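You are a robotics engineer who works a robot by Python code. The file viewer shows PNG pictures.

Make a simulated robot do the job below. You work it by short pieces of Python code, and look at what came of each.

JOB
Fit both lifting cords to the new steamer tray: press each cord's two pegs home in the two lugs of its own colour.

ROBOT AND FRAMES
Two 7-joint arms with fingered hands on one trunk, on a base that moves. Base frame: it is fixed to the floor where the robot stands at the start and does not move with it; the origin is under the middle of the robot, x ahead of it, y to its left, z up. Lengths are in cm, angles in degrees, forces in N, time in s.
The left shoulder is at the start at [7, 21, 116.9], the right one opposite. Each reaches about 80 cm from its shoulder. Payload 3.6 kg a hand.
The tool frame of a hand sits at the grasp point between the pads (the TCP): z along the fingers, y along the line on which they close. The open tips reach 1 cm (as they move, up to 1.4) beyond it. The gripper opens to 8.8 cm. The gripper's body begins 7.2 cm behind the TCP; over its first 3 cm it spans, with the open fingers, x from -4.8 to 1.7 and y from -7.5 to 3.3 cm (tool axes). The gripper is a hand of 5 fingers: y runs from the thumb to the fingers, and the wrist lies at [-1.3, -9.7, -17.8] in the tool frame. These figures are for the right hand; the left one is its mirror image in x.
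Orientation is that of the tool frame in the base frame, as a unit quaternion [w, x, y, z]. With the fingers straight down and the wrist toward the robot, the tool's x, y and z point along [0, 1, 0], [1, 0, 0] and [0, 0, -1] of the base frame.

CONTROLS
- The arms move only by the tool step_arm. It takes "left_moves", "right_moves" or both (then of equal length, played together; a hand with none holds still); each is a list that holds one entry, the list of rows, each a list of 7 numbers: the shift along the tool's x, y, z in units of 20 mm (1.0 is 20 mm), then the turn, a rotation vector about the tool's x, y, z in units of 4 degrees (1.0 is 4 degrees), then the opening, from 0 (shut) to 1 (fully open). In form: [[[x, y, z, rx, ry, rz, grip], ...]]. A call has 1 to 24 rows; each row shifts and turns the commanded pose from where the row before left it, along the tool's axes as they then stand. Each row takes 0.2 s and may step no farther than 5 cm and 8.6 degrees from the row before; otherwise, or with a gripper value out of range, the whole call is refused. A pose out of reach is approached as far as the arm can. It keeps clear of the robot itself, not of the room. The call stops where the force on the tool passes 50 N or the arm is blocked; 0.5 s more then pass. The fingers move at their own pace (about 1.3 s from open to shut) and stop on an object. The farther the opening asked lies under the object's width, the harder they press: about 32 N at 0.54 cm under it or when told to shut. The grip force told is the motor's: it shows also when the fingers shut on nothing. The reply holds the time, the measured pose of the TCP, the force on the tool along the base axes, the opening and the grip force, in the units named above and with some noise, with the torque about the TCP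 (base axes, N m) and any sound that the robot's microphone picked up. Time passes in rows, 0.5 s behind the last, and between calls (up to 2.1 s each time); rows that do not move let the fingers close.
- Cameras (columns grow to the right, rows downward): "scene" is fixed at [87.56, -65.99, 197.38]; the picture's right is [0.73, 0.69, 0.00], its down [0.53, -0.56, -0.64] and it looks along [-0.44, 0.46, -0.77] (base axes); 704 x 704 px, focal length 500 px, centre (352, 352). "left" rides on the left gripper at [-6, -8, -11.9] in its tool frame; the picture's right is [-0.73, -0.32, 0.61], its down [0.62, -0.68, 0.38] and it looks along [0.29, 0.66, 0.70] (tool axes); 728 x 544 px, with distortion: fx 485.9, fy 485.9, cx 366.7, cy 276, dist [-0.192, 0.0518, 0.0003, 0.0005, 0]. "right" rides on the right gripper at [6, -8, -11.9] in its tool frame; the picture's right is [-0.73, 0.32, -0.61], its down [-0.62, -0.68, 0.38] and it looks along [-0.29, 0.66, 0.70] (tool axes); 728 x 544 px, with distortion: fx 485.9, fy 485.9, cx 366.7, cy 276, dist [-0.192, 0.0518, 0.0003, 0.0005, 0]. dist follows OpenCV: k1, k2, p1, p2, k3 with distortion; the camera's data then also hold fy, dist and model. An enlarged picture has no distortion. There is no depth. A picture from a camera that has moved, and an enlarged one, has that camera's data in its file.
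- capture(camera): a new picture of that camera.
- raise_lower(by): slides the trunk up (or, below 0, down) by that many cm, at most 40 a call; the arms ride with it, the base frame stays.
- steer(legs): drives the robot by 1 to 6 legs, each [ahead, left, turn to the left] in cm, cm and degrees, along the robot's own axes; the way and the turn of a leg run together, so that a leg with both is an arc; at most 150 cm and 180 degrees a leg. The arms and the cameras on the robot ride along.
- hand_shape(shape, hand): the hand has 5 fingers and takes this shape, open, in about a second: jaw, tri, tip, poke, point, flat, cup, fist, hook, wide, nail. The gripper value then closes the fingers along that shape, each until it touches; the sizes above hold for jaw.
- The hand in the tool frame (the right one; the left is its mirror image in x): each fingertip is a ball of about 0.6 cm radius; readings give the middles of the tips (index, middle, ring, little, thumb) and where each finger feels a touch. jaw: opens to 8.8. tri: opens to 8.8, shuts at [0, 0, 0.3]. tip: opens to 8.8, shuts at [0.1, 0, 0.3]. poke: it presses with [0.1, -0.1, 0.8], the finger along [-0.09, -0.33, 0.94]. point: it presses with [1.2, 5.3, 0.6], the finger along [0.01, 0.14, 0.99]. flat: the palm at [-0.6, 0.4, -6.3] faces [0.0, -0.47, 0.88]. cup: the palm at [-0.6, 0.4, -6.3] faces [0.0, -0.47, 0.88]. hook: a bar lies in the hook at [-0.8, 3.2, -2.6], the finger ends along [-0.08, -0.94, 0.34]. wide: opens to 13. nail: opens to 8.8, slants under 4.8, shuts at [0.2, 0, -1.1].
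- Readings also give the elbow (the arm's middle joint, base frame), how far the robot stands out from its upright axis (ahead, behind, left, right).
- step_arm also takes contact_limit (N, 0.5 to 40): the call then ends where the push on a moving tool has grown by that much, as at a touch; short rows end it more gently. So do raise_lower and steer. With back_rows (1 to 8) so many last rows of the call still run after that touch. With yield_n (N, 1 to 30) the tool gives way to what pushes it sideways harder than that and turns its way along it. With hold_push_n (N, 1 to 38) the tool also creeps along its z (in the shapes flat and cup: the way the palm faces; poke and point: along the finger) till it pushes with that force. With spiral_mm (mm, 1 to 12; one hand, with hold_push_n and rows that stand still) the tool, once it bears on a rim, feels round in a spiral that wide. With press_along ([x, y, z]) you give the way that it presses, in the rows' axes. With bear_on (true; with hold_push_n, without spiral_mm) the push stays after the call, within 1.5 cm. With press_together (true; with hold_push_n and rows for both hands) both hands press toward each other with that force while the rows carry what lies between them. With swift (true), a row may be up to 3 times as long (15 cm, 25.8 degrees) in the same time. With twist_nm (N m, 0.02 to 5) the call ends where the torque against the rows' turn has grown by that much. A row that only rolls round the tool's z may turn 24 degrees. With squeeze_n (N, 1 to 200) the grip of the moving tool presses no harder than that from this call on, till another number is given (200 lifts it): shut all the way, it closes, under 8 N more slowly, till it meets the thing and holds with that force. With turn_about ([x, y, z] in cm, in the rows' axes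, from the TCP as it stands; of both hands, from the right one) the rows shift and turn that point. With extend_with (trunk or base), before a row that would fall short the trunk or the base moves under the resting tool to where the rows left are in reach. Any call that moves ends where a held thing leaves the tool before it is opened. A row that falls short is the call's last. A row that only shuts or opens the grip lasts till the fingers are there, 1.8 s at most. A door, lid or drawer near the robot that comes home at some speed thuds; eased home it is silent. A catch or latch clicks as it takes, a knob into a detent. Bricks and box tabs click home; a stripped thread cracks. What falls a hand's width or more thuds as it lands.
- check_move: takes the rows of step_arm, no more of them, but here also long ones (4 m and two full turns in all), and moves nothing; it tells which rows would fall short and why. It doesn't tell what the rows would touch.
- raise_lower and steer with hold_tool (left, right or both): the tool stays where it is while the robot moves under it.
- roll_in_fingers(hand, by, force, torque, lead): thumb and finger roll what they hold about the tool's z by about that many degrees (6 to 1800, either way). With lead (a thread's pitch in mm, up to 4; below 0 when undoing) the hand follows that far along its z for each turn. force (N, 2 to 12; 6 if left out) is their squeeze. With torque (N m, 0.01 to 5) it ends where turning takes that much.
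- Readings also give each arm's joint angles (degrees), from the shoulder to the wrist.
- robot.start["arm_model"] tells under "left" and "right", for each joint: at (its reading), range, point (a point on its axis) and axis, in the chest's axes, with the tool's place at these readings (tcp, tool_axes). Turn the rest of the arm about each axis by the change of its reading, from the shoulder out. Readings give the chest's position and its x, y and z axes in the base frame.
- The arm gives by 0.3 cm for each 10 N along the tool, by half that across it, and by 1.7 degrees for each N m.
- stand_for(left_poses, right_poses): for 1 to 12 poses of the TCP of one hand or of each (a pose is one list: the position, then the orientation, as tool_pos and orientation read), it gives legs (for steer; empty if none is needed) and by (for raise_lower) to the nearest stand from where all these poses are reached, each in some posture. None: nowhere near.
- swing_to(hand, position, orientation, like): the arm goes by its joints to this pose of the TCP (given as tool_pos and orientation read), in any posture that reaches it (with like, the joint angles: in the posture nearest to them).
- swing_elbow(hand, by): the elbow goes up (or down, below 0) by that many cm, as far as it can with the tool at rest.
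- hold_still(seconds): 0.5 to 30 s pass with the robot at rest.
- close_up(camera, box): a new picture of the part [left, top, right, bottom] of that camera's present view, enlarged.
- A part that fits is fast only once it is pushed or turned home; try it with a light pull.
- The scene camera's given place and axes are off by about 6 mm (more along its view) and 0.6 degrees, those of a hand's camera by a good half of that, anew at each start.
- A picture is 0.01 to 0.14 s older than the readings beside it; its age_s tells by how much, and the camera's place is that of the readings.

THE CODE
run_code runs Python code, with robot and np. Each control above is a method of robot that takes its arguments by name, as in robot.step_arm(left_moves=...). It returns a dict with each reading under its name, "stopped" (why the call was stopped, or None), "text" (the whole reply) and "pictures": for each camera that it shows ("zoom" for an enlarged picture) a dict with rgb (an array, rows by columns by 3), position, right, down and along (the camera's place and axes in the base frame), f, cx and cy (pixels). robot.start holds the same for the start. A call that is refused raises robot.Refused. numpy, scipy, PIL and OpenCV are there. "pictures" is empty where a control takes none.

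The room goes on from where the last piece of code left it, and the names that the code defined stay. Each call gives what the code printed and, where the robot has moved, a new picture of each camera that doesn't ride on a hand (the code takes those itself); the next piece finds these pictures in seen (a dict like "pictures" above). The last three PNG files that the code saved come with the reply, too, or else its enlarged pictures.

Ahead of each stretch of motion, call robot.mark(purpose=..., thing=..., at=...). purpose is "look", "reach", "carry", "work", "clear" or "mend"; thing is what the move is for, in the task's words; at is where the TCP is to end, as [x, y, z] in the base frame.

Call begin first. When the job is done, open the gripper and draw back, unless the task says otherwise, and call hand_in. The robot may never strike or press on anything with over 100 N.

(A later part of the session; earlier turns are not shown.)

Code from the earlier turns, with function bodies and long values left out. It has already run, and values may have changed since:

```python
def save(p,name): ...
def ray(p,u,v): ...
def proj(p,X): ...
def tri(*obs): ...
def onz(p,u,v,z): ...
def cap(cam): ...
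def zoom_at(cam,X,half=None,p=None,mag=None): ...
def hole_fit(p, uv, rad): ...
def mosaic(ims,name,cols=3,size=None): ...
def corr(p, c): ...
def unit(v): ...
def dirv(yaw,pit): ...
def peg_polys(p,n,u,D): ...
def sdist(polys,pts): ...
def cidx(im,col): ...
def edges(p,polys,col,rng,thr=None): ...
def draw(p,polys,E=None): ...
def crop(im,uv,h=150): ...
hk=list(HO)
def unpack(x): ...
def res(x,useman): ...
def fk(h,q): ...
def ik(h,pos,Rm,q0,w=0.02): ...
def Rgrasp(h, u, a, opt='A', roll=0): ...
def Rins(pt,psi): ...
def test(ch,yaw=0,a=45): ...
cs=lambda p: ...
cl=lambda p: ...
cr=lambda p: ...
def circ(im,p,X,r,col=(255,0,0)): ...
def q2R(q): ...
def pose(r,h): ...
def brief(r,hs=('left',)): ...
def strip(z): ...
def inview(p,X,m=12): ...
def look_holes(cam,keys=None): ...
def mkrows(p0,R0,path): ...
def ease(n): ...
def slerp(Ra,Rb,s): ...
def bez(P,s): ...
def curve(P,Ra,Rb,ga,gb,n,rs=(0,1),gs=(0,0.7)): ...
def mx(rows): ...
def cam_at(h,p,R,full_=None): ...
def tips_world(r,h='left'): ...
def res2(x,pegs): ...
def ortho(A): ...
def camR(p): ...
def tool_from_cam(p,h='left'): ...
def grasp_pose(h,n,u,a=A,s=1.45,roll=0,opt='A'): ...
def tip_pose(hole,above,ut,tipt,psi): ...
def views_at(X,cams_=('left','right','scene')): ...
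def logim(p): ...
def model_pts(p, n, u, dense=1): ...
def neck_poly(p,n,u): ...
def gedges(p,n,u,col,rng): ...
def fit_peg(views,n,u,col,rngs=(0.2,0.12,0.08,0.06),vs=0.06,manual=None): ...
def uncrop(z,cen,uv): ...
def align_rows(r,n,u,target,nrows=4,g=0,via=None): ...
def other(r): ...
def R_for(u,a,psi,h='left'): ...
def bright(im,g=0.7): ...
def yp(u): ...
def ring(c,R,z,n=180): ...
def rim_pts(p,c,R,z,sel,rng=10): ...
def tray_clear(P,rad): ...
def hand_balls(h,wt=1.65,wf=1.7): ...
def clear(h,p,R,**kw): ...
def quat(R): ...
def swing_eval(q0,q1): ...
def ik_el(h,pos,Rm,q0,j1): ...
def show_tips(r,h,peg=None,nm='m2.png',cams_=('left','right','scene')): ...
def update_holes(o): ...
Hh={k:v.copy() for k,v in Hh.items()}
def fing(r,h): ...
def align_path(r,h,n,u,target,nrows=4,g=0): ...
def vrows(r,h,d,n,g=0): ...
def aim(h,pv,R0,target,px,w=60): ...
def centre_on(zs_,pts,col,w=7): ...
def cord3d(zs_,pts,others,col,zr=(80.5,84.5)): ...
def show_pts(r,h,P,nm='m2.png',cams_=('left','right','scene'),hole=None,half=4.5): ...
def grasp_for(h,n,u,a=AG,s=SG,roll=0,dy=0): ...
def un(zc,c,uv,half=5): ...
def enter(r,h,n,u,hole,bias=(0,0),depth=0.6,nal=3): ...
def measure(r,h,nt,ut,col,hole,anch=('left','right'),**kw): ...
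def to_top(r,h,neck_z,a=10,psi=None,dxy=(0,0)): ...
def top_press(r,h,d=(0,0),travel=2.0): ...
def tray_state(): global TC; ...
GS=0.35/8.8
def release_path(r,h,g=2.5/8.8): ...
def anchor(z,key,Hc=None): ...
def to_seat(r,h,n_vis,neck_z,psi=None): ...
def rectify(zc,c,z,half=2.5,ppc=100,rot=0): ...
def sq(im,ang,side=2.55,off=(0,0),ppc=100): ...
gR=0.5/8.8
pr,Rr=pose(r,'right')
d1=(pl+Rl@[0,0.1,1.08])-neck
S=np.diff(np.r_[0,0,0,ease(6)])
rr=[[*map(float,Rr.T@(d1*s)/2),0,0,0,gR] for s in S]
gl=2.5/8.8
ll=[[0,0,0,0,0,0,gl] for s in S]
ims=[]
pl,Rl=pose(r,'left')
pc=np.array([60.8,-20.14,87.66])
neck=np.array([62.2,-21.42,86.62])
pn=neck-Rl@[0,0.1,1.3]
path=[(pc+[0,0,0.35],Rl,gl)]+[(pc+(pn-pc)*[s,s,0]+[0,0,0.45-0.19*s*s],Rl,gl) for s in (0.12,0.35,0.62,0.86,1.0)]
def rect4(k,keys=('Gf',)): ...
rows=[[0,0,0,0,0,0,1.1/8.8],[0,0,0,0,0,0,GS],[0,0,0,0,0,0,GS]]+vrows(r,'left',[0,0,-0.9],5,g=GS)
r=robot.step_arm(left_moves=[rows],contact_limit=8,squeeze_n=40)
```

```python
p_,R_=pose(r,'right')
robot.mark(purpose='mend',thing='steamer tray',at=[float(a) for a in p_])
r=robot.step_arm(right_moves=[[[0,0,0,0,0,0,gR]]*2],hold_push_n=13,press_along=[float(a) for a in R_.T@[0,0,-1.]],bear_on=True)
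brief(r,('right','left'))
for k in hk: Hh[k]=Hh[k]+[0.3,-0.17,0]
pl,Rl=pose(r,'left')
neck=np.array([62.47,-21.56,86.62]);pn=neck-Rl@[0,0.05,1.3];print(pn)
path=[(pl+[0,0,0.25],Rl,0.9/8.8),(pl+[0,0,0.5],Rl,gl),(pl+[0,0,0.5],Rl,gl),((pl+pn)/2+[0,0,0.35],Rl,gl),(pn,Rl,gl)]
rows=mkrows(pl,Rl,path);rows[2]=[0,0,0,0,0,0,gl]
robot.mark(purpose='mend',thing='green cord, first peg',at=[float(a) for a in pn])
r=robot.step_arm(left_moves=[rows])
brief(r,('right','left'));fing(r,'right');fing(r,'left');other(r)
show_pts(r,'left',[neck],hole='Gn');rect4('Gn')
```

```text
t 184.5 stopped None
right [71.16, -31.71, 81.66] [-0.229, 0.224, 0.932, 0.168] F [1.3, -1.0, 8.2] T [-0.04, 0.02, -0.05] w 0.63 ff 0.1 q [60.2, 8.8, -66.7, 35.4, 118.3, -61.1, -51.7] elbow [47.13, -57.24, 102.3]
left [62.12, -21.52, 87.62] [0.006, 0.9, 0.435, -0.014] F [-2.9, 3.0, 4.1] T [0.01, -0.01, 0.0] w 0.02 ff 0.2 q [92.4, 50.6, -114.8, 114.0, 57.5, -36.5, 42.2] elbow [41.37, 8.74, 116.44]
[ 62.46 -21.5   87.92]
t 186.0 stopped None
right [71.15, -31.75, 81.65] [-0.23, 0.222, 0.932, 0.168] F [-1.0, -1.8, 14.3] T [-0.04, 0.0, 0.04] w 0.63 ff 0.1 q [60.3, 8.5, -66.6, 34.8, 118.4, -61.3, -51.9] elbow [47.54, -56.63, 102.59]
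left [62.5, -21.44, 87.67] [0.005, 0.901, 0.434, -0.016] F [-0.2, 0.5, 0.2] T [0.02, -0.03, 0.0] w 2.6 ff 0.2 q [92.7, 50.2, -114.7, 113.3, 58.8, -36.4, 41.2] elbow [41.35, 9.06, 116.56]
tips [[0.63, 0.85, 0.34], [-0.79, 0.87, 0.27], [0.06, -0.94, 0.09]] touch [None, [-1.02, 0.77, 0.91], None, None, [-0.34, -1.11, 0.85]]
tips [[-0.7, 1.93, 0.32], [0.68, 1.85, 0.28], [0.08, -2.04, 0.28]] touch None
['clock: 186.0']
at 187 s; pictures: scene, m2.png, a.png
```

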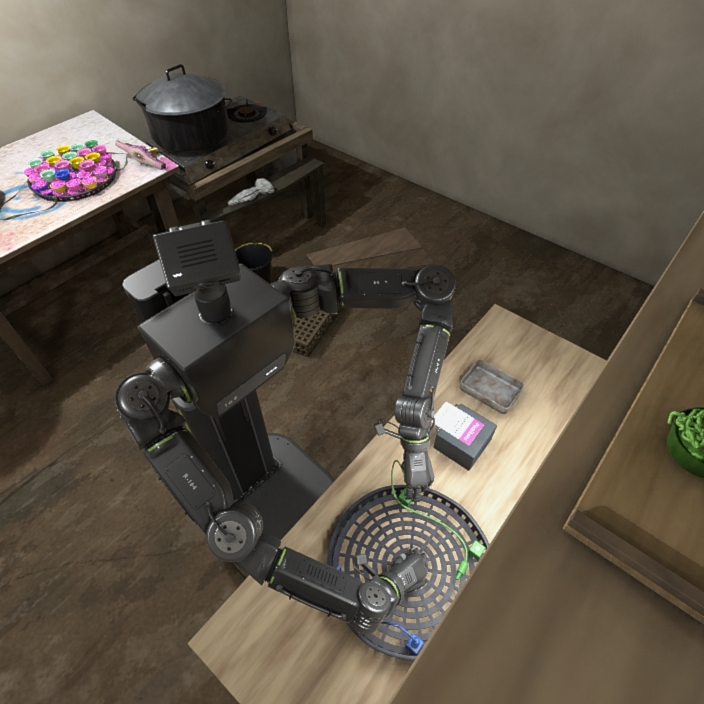

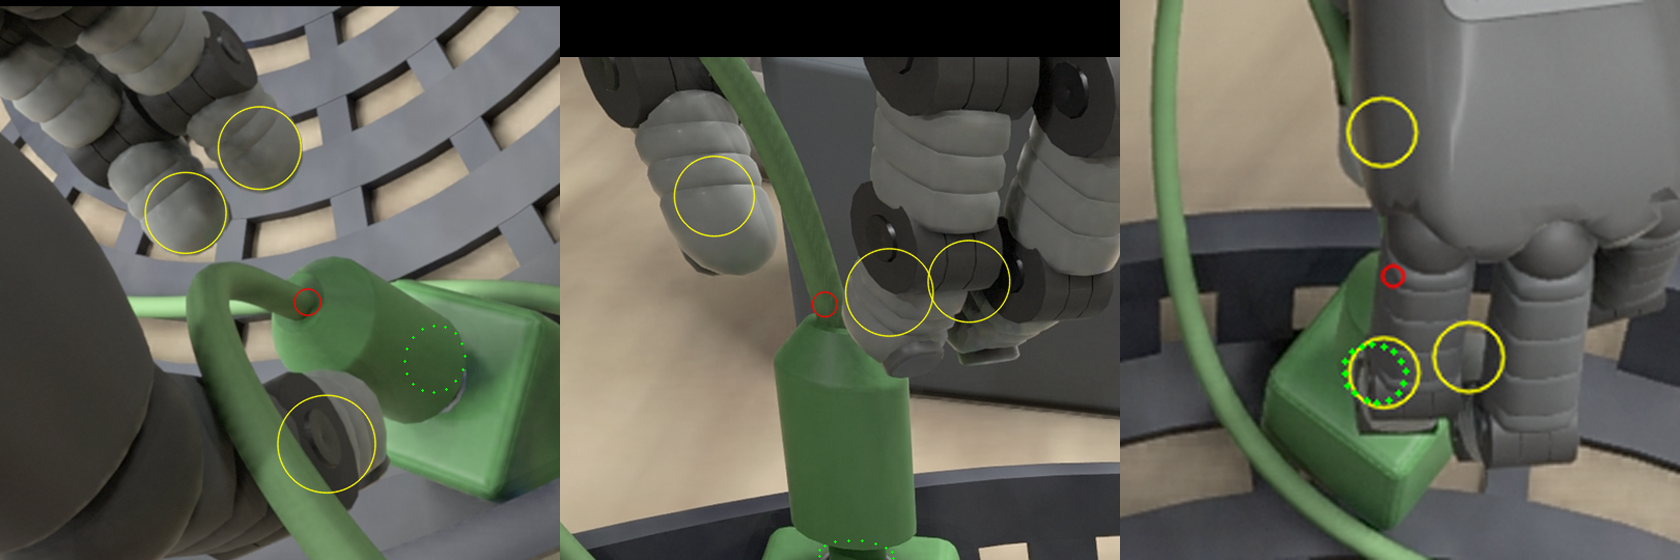

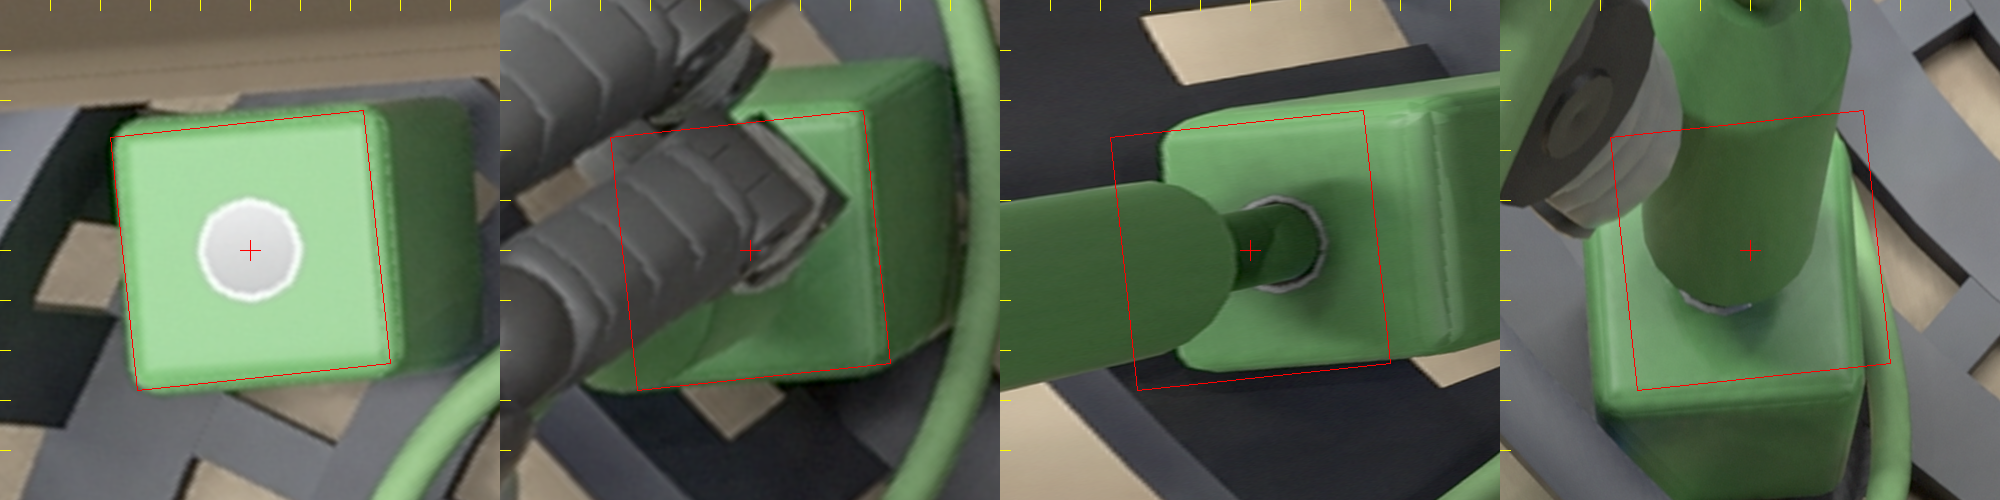

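```python
robot.mark(purpose='work',thing='green cord, first peg',at=[62.46,-21.5,86.4])
rows=vrows(r,'left',[-0.06,-0.05,-1.1],3,g=2.2/8.8)+[[0,0,0,0,0,0,2.2/8.8],[0,0,0,0,0,0,0]]+vrows(r,'left',[0,0,-0.3],2,g=0)
r=robot.step_arm(left_moves=[rows],squeeze_n=13)
brief(r,('right','left'));fing(r,'left');other(r)
show_pts(r,'left',[neck],hole='Gn');rect4('Gn')
```

```text
t 189.2 stopped None
right [71.13, -31.81, 81.55] [-0.23, 0.224, 0.932, 0.167] F [-2.4, -2.4, 14.9] T [-0.11, 0.08, -0.02] w 0.34 ff 0.2 q [60.2, 8.6, -66.6, 35.0, 118.3, -61.3, -51.7] elbow [47.04, -57.21, 102.37]
left [62.31, -21.61, 86.45] [0.006, 0.901, 0.434, -0.015] F [-0.5, -0.5, 4.4] T [0.04, 0.01, -0.01] w 1.04 ff 7.1 q [90.6, 49.7, -114.5, 112.4, 56.5, -35.7, 42.2] elbow [41.89, 8.66, 115.78]
tips [[-0.65, 0.8, 0.29], [0.84, 0.97, 0.27], [0.02, -1.2, 0.17]] touch [[-0.44, 0.51, 0.49], [0.58, 0.72, 0.46], None, None, [0.07, -1.0, 0.41]]
['clock: 189.2']
at 189 s; pictures: scene, m2.png, a.png
```

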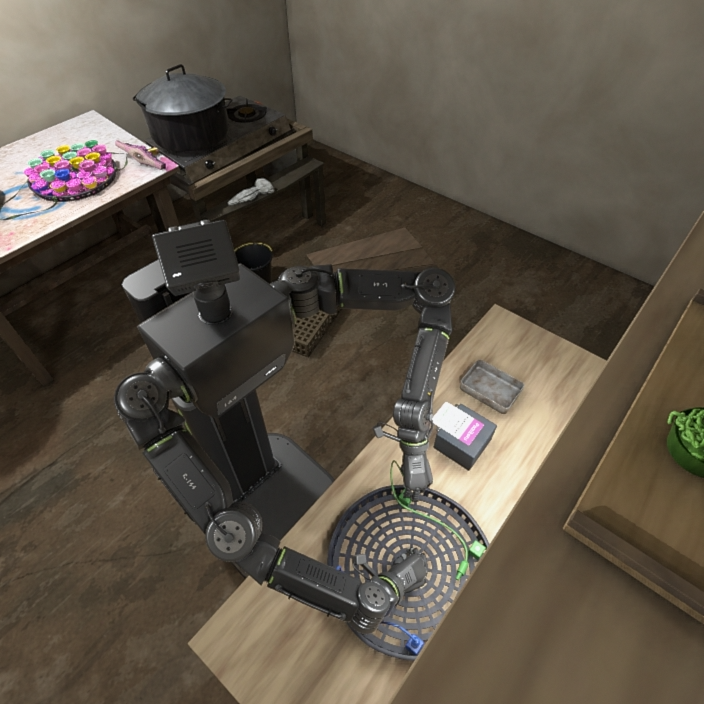

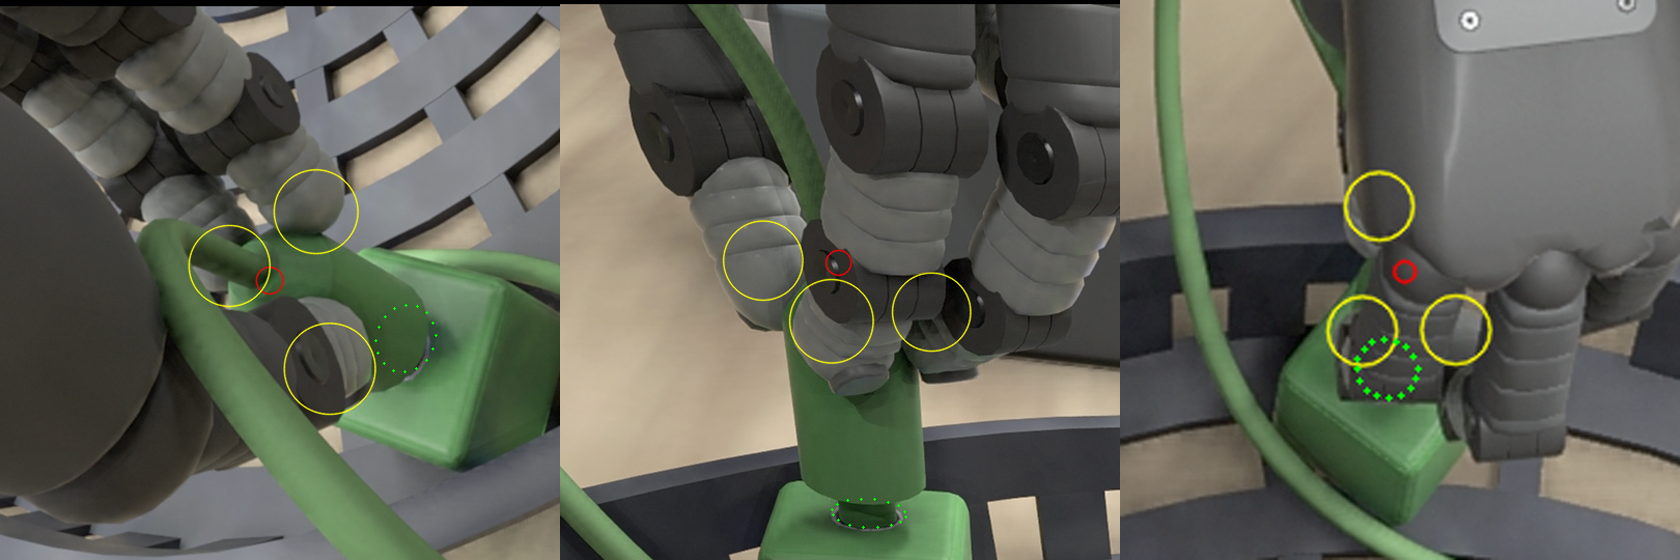

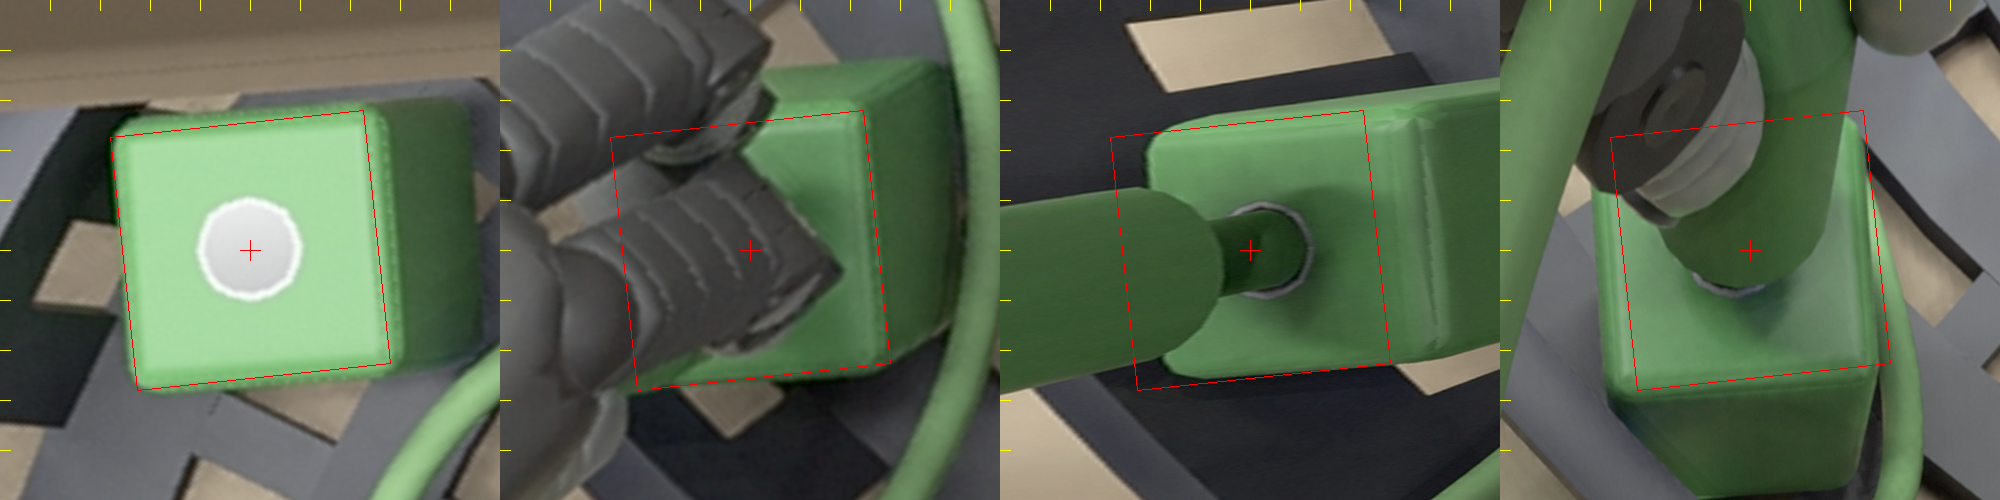

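```python
robot.mark(purpose='work',thing='green cord, first peg',at=[62.35,-21.55,85.6])
r=robot.step_arm(left_moves=[vrows(r,'left',[0,0,-1.7],9,g=GS)],squeeze_n=28,contact_limit=32)
brief(r,('right','left'));fing(r,'left');other(r)
show_pts(r,'left',[neck-[0,0,0.55]],hole='Gn');rect4('Gn')
```

```text
t 191.9 stopped None
right [71.11, -31.79, 81.52] [-0.229, 0.223, 0.933, 0.168] F [0.4, -3.1, 12.6] T [-0.13, 0.04, -0.04] w 0.41 ff 0.0 q [60.4, 8.0, -66.3, 33.6, 118.4, -61.6, -52.6] elbow [47.39, -56.67, 102.44]
left [62.33, -21.61, 85.2] [0.007, 0.901, 0.433, -0.014] F [-4.6, -0.7, 13.3] T [0.06, 0.05, -0.04] w 0.97 ff 23.9 q [88.6, 49.2, -114.3, 111.1, 54.8, -34.6, 42.6] elbow [41.93, 8.53, 114.76]
tips [[-0.52, 0.64, 0.22], [1.06, 0.84, 0.25], [-0.17, -1.08, 0.26]] touch [[-0.37, 0.35, 0.23], [0.89, 0.55, 0.24], None, None, [-0.09, -0.79, 0.25]]
['clock: 191.9']
at 192 s; pictures: scene, m2.png, a.png
```

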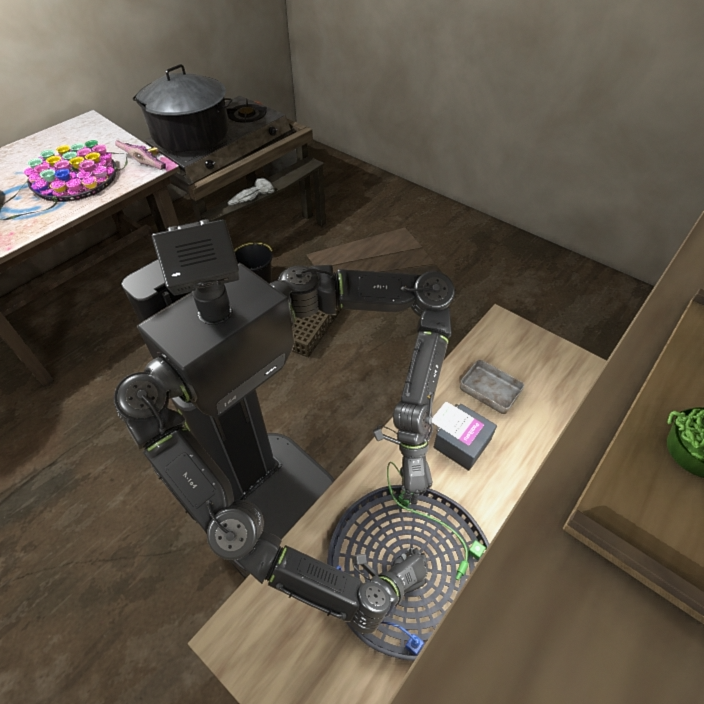

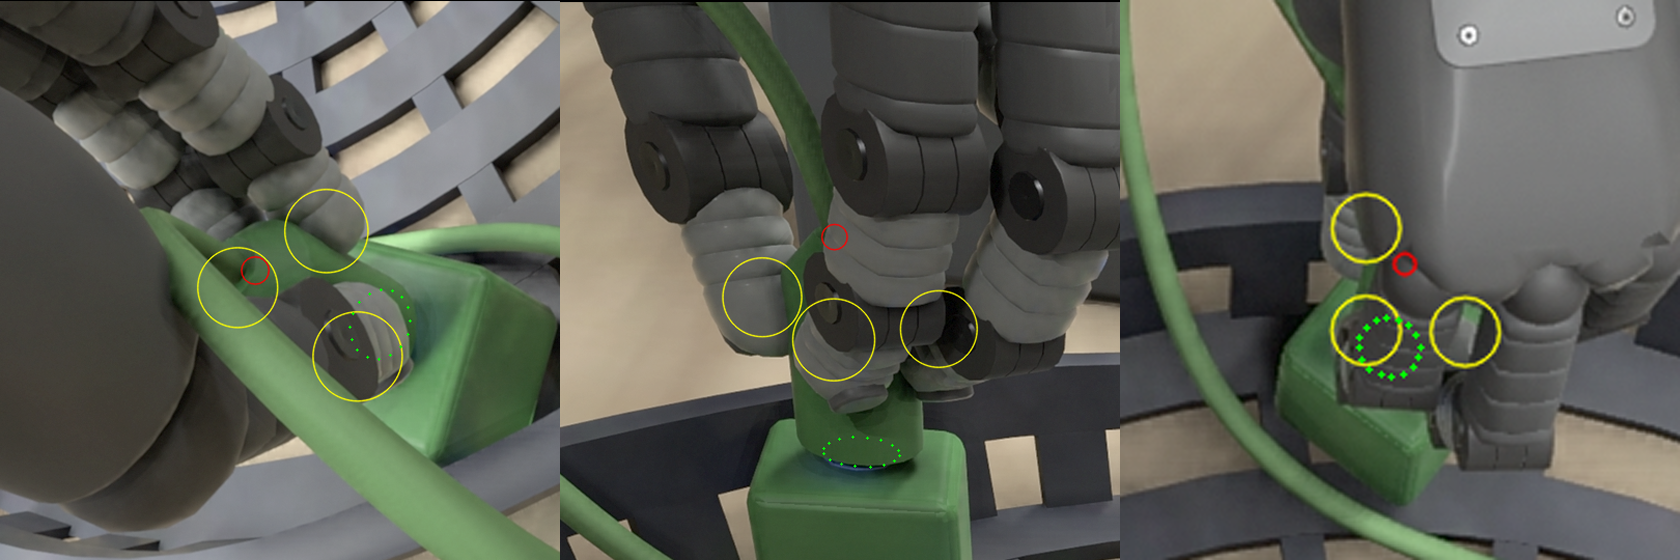

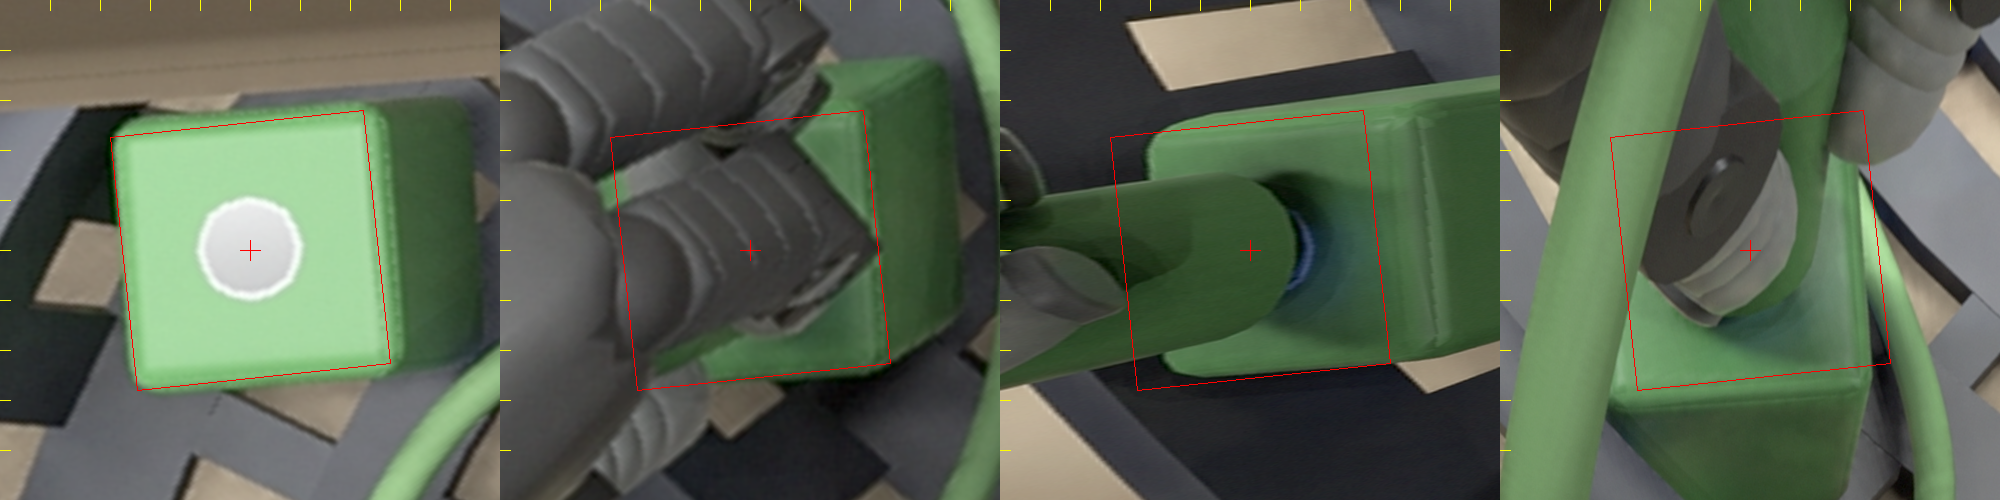

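```python
pl,Rl=pose(r,'left');g2_=2.2/8.8
rows=vrows(r,'left',[0,0,0.35],1,g=g2_)+[[0,0,0,0,0,0,g2_]]+vrows(r,'left',[-0.055,0.17,2.25],3,g=g2_)
rows+=[[0,0,0,0,0,0,w/8.8] for w in (1.5,1.05,0.72,0.4,0.4)]
robot.mark(purpose='mend',thing='green cord, first peg',at=[62.35,-21.4,87.42])
r=robot.step_arm(left_moves=[rows],squeeze_n=3)
brief(r,('right','left'));fing(r,'left');other(r)
show_pts(r,'left',[neck],hole='Gn');rect4('Gn')
```

```text
t 196.2 stopped None
right [71.33, -31.71, 81.59] [-0.23, 0.224, 0.932, 0.167] F [0.6, -1.1, 13.2] T [-0.08, 0.09, -0.02] w 0.49 ff 0.1 q [60.2, 8.7, -66.4, 35.3, 118.1, -61.2, -51.5] elbow [47.4, -56.92, 102.36]
left [62.4, -21.39, 87.1] [0.005, 0.9, 0.435, -0.015] F [-0.3, -0.3, -1.3] T [0.04, -0.01, -0.01] w 0.41 ff 0.1 q [91.1, 50.6, -113.8, 113.2, 57.9, -36.5, 41.0] elbow [41.63, 9.04, 116.14]
tips [[-0.72, 0.8, 0.36], [0.87, 0.84, 0.28], [0.07, -0.99, 0.25]] touch None
['clock: 196.2']
at 196 s; pictures: scene, m2.png, a.png
```

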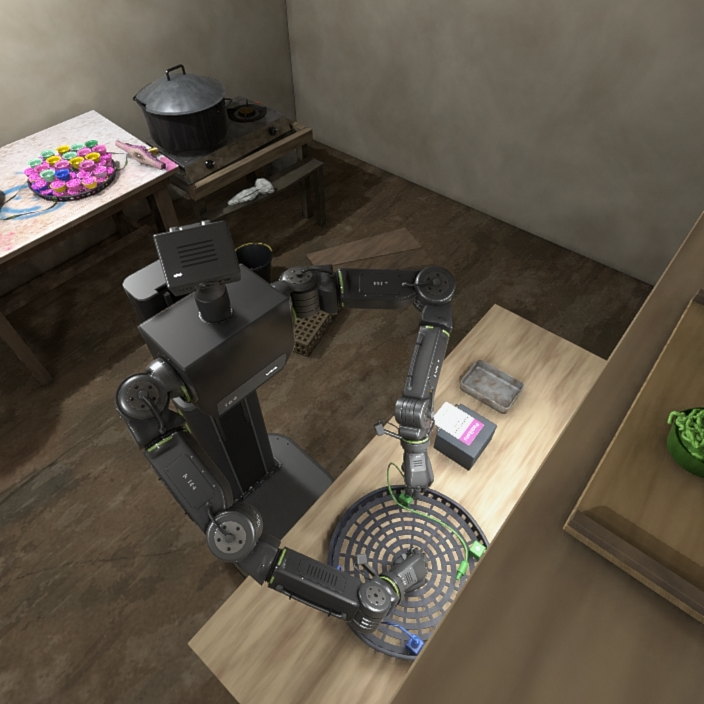

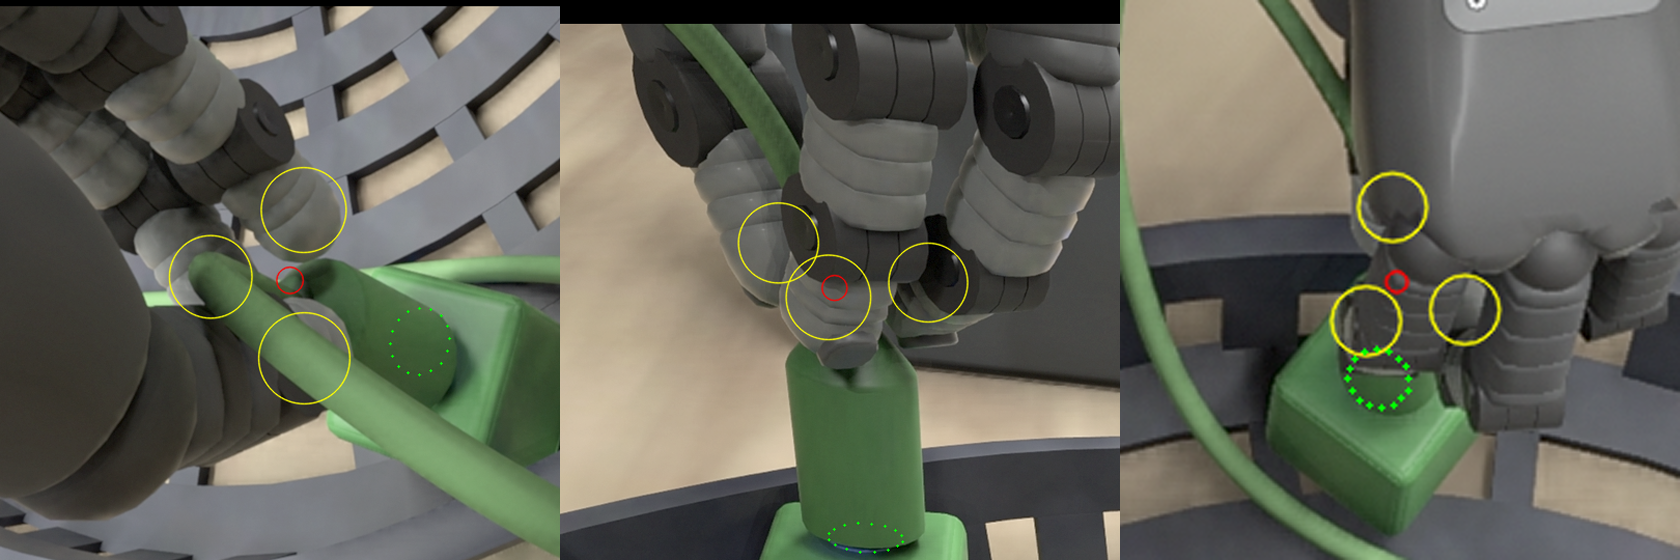

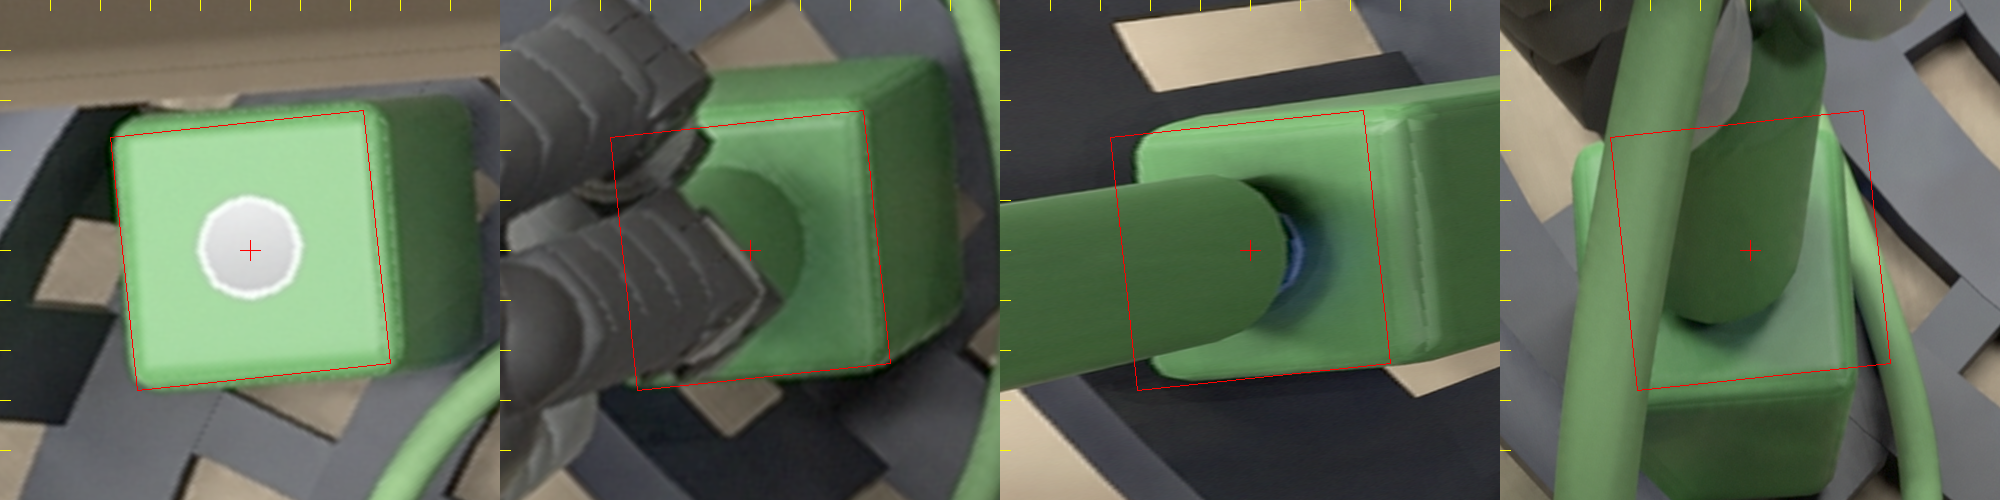

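```python
G4=0.4/8.8
robot.mark(purpose='work',thing='green cord, first peg',at=[62.4,-21.4,85.9])
r=robot.step_arm(left_moves=[vrows(r,'left',[0,0,-0.75],4,g=G4)],squeeze_n=40)
brief(r,('left',));fing(r,'left');other(r)
F=np.array(r['left_ft_force']);t=r.get('left_touch') or []
if sum(x is not None for x in t)==3 and np.linalg.norm(F[:2])<3 and F[2]>2:
    r=robot.step_arm(left_moves=[vrows(r,'left',[0,0,-1.45],8,g=G4)],contact_limit=max(10,37-F[2]))
    brief(r,('right','left'));fing(r,'left');other(r)
show_pts(r,'left',[neck-[0,0,0.55]],hole='Gn');rect4('Gn')
```

```text
t 197.4 stopped None
left [62.49, -21.33, 86.6] [0.006, 0.9, 0.435, -0.015] F [2.0, 0.3, 5.4] T [-0.01, -0.04, 0.0] w 0.35 ff 0.0 q [90.7, 50.2, -114.3, 112.6, 56.8, -35.7, 41.7] elbow [41.5, 9.28, 115.93]
tips [[-0.72, 0.8, 0.36], [0.81, 0.88, 0.42], [-0.04, -0.9, 0.34]] touch [None, [0.37, 0.7, 0.98], None, None, [-0.04, -0.54, 0.59]]
['clock: 197.4']
at 197 s; pictures: scene, m2.png, a.png
```

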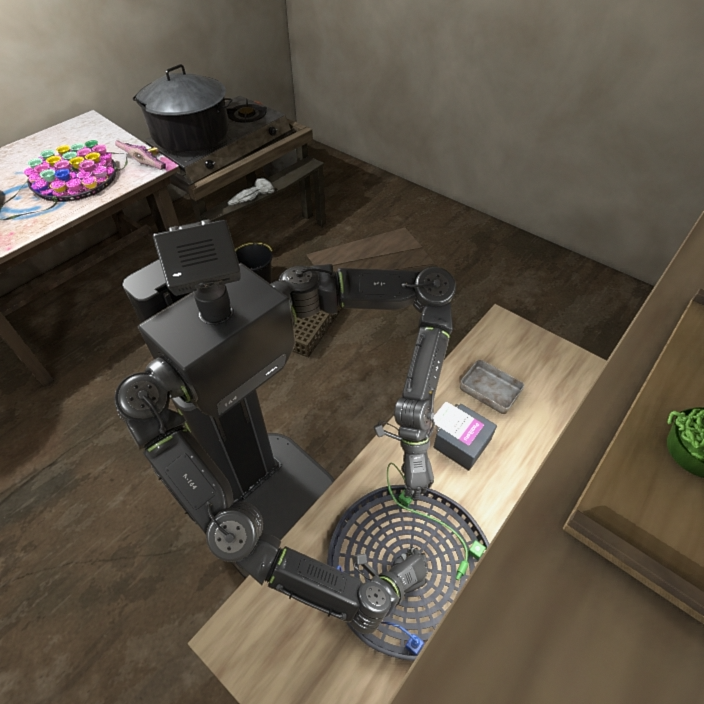

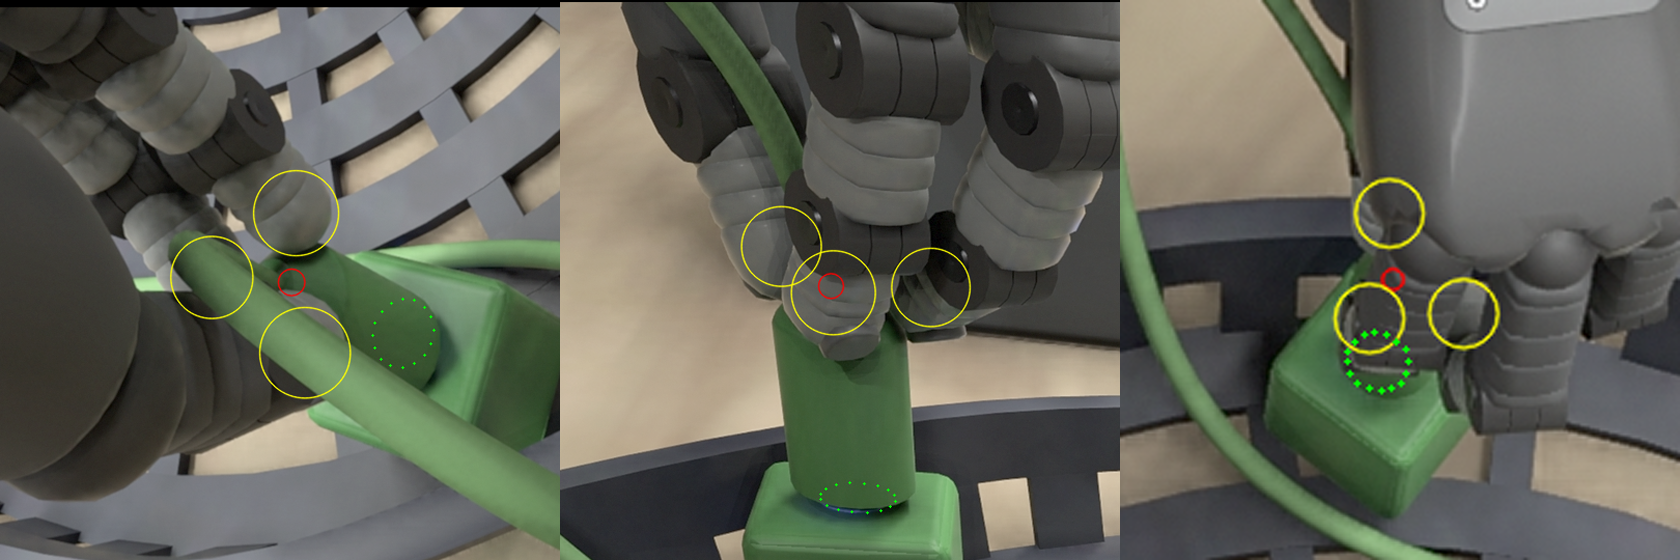

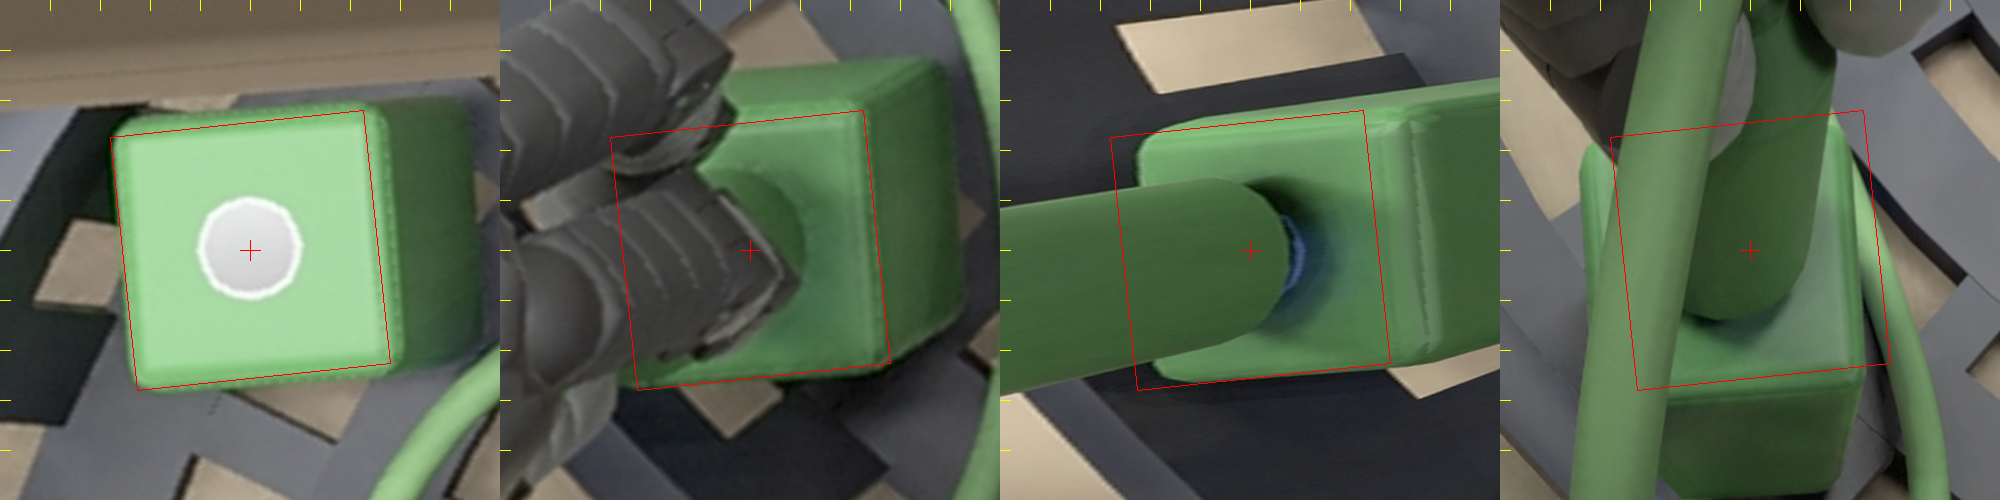

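```python
robot.mark(purpose='work',thing='green cord, first peg',at=[62.45,-21.35,85.9])
r=robot.step_arm(left_moves=[vrows(r,'left',[0.05,0.02,-1.5],8,g=G4)],contact_limit=31)
brief(r,('right','left'));fing(r,'left');other(r)
show_pts(r,'left',[neck-[0,0,0.55]],hole='Gn');rect4('Gn')
```

```text
t 199.4 stopped None
right [71.17, -31.73, 81.68] [-0.228, 0.223, 0.932, 0.169] F [2.2, -2.3, 14.0] T [-0.07, -0.03, 0.01] w 0.59 ff 0.0 q [60.2, 7.8, -66.1, 33.3, 118.3, -61.6, -52.9] elbow [47.13, -56.75, 102.7]
left [62.31, -21.38, 85.83] [0.007, 0.9, 0.435, -0.013] F [-2.4, 4.4, 25.2] T [0.05, 0.1, 0.03] w 0.95 ff 4.7 q [89.3, 49.6, -114.3, 111.3, 55.7, -34.8, 41.9] elbow [41.64, 8.78, 115.46]
tips [[-0.68, 0.76, 0.23], [0.69, 0.81, 0.32], [0.07, -1.11, 0.16]] touch [[-0.48, 0.64, 0.37], [0.44, 0.71, 0.67], None, None, [0.05, -0.77, 0.38]]
['clock: 199.4', 'heard: snap']
at 199 s; pictures: scene, m2.png, a.png
```

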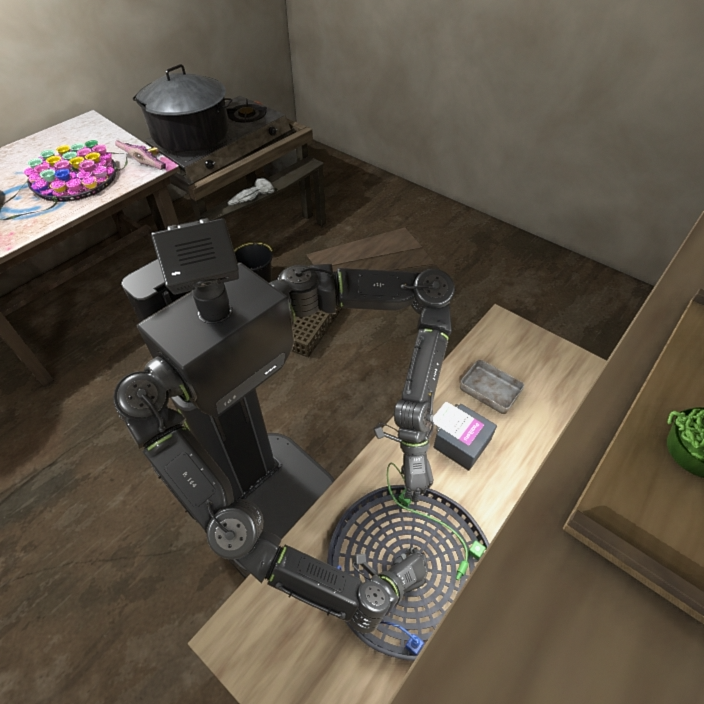

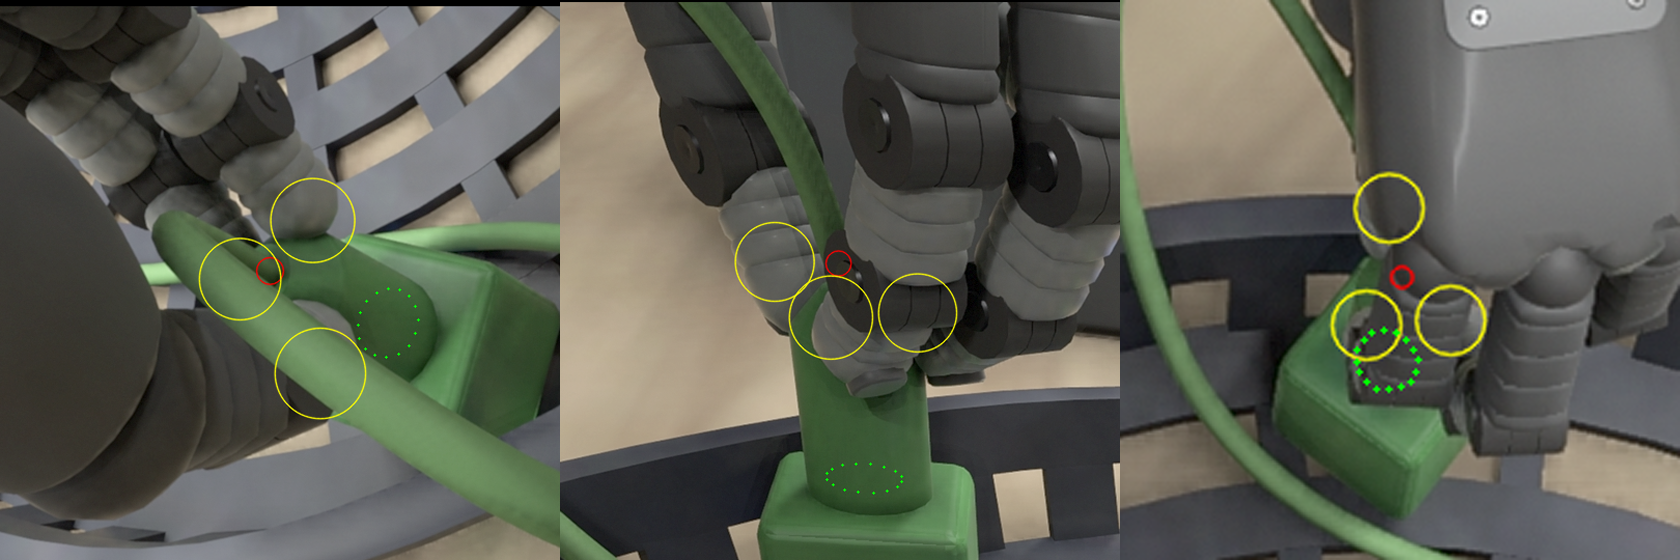

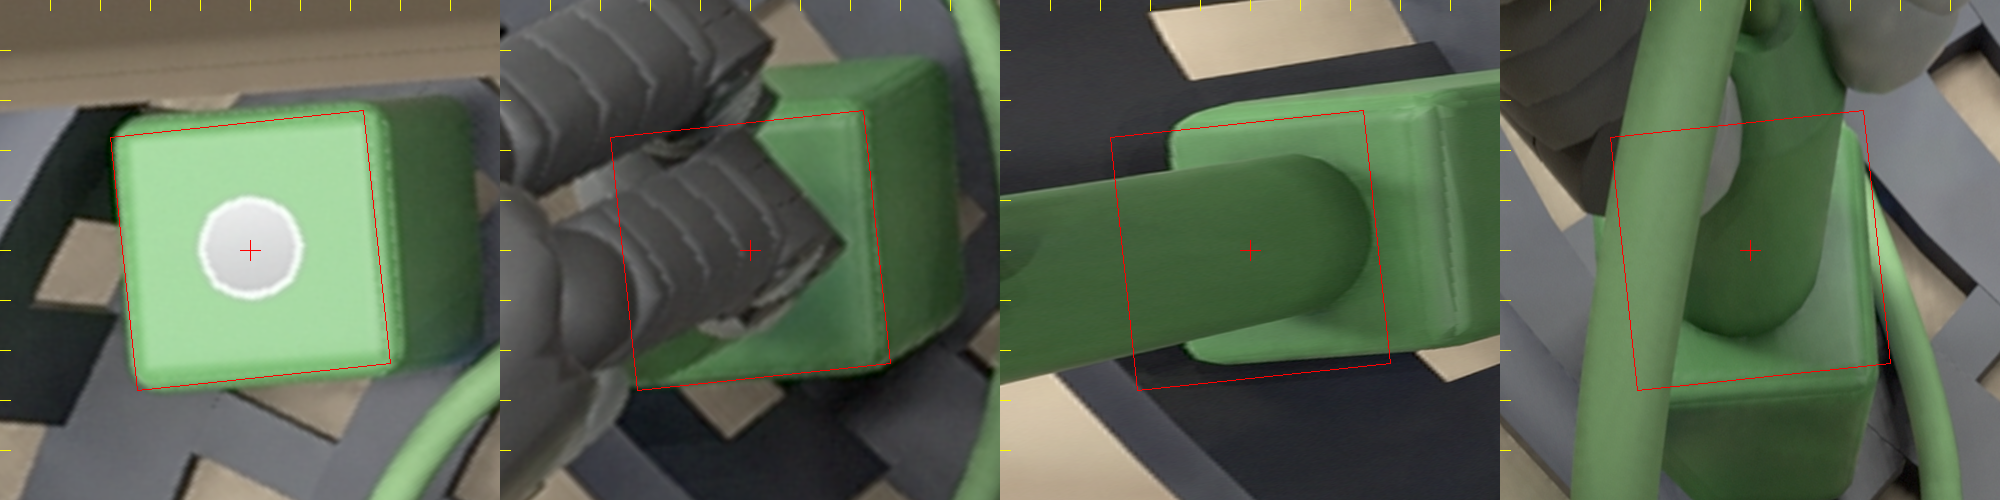

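```python
pl,Rl=pose(r,'left');pr,Rr=pose(r,'right');tray_state()
d=np.array([-4.55,2.55,0]);S=np.diff(np.r_[0,ease(9)])
go=2.0/8.8
ll=[[0,0,0,0,0,0,go]]*2+[[0,0,0,0,0,0,0]]*2+[[*map(float,Rl.T@(d*s)/2),0,0,0,0] for s in S]
prc=pr-[0,0,0.5];pe=pr+[-1.0,0,10.5]
Re=slerp(Rr,Rins(np.array([0,0,1.]),35),0.6)
rr=mkrows(prc,Rr,curve([prc,prc+[0,0,6],pe],Rr,Re,gR,2.7/8.8,13,rs=(0.15,1),gs=(0.2,0.9)))
print(mx(ll),mx(rr),robot.check_move(left_moves=[ll],right_moves=[rr])['text'].split('\n')[0],cam_at('right',pe,Re)['position'])
robot.mark(purpose='mend',thing='steamer tray',at=[float(a) for a in pl+d-[0,0,0.7]])
r=robot.step_arm(left_moves=[ll],right_moves=[rr],squeeze_n=12)
brief(r,('right','left'));fing(r,'left');other(r)
for k in hk: Hh[k]=Hh[k]+d
ims=[]
for k in ('Gf','Gn','Bn','Bf'):
    zc=cs(zoom_at('scene',Hh[k],mag=6));ims.append(sq(rectify(zc,Hh[k],83.05,half=3),6))
mosaic(ims,'a.png',2);print(Hh)
save(zoom_at('scene',np.array([69,-29,82.]),mag=3.0),'b.png')
```

```text
tray shift [ 4.53 -2.66] 5.25
(np.float64(0.77), np.float64(0.0)) (np.float64(1.12), np.float64(3.09)) every row is in reach [ 61.78 -35.74 104.64]
t 203.8 stopped None
right [70.29, -31.62, 91.98] [-0.095, 0.371, 0.921, 0.068] F [-0.6, -0.2, -0.1] T [-0.01, 0.02, 0.03] w 2.7 ff 0.1 q [77.9, 26.0, -86.7, 83.2, 83.3, -44.8, 13.8] elbow [48.17, -66.09, 111.26]
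left [58.01, -18.73, 85.06] [0.01, 0.9, 0.435, -0.015] F [1.4, -2.3, 5.1] T [-0.06, -0.03, 0.01] w 0.65 ff 11.1 q [86.6, 59.3, -114.0, 121.6, 48.2, -36.3, 44.2] elbow [37.55, 12.06, 114.4]
tips [[-0.84, 1.66, 0.41], [0.78, 0.62, 0.29], [-0.01, -0.6, 0.19]] touch [[-0.76, 1.34, 0.44], [0.36, 0.63, 0.39], None, None, [-0.21, -0.3, 0.23]]
['clock: 203.8']
{'Gf': array([ 77.39, -17.49,  83.06]), 'Gn': array([ 57.98, -19.07,  83.04]), 'Bn': array([ 59.94, -43.19,  83.04]), 'Bf': array([ 79.35, -41.67,  83.06])}
at 204 s; pictures: scene, a.png, b.png
```

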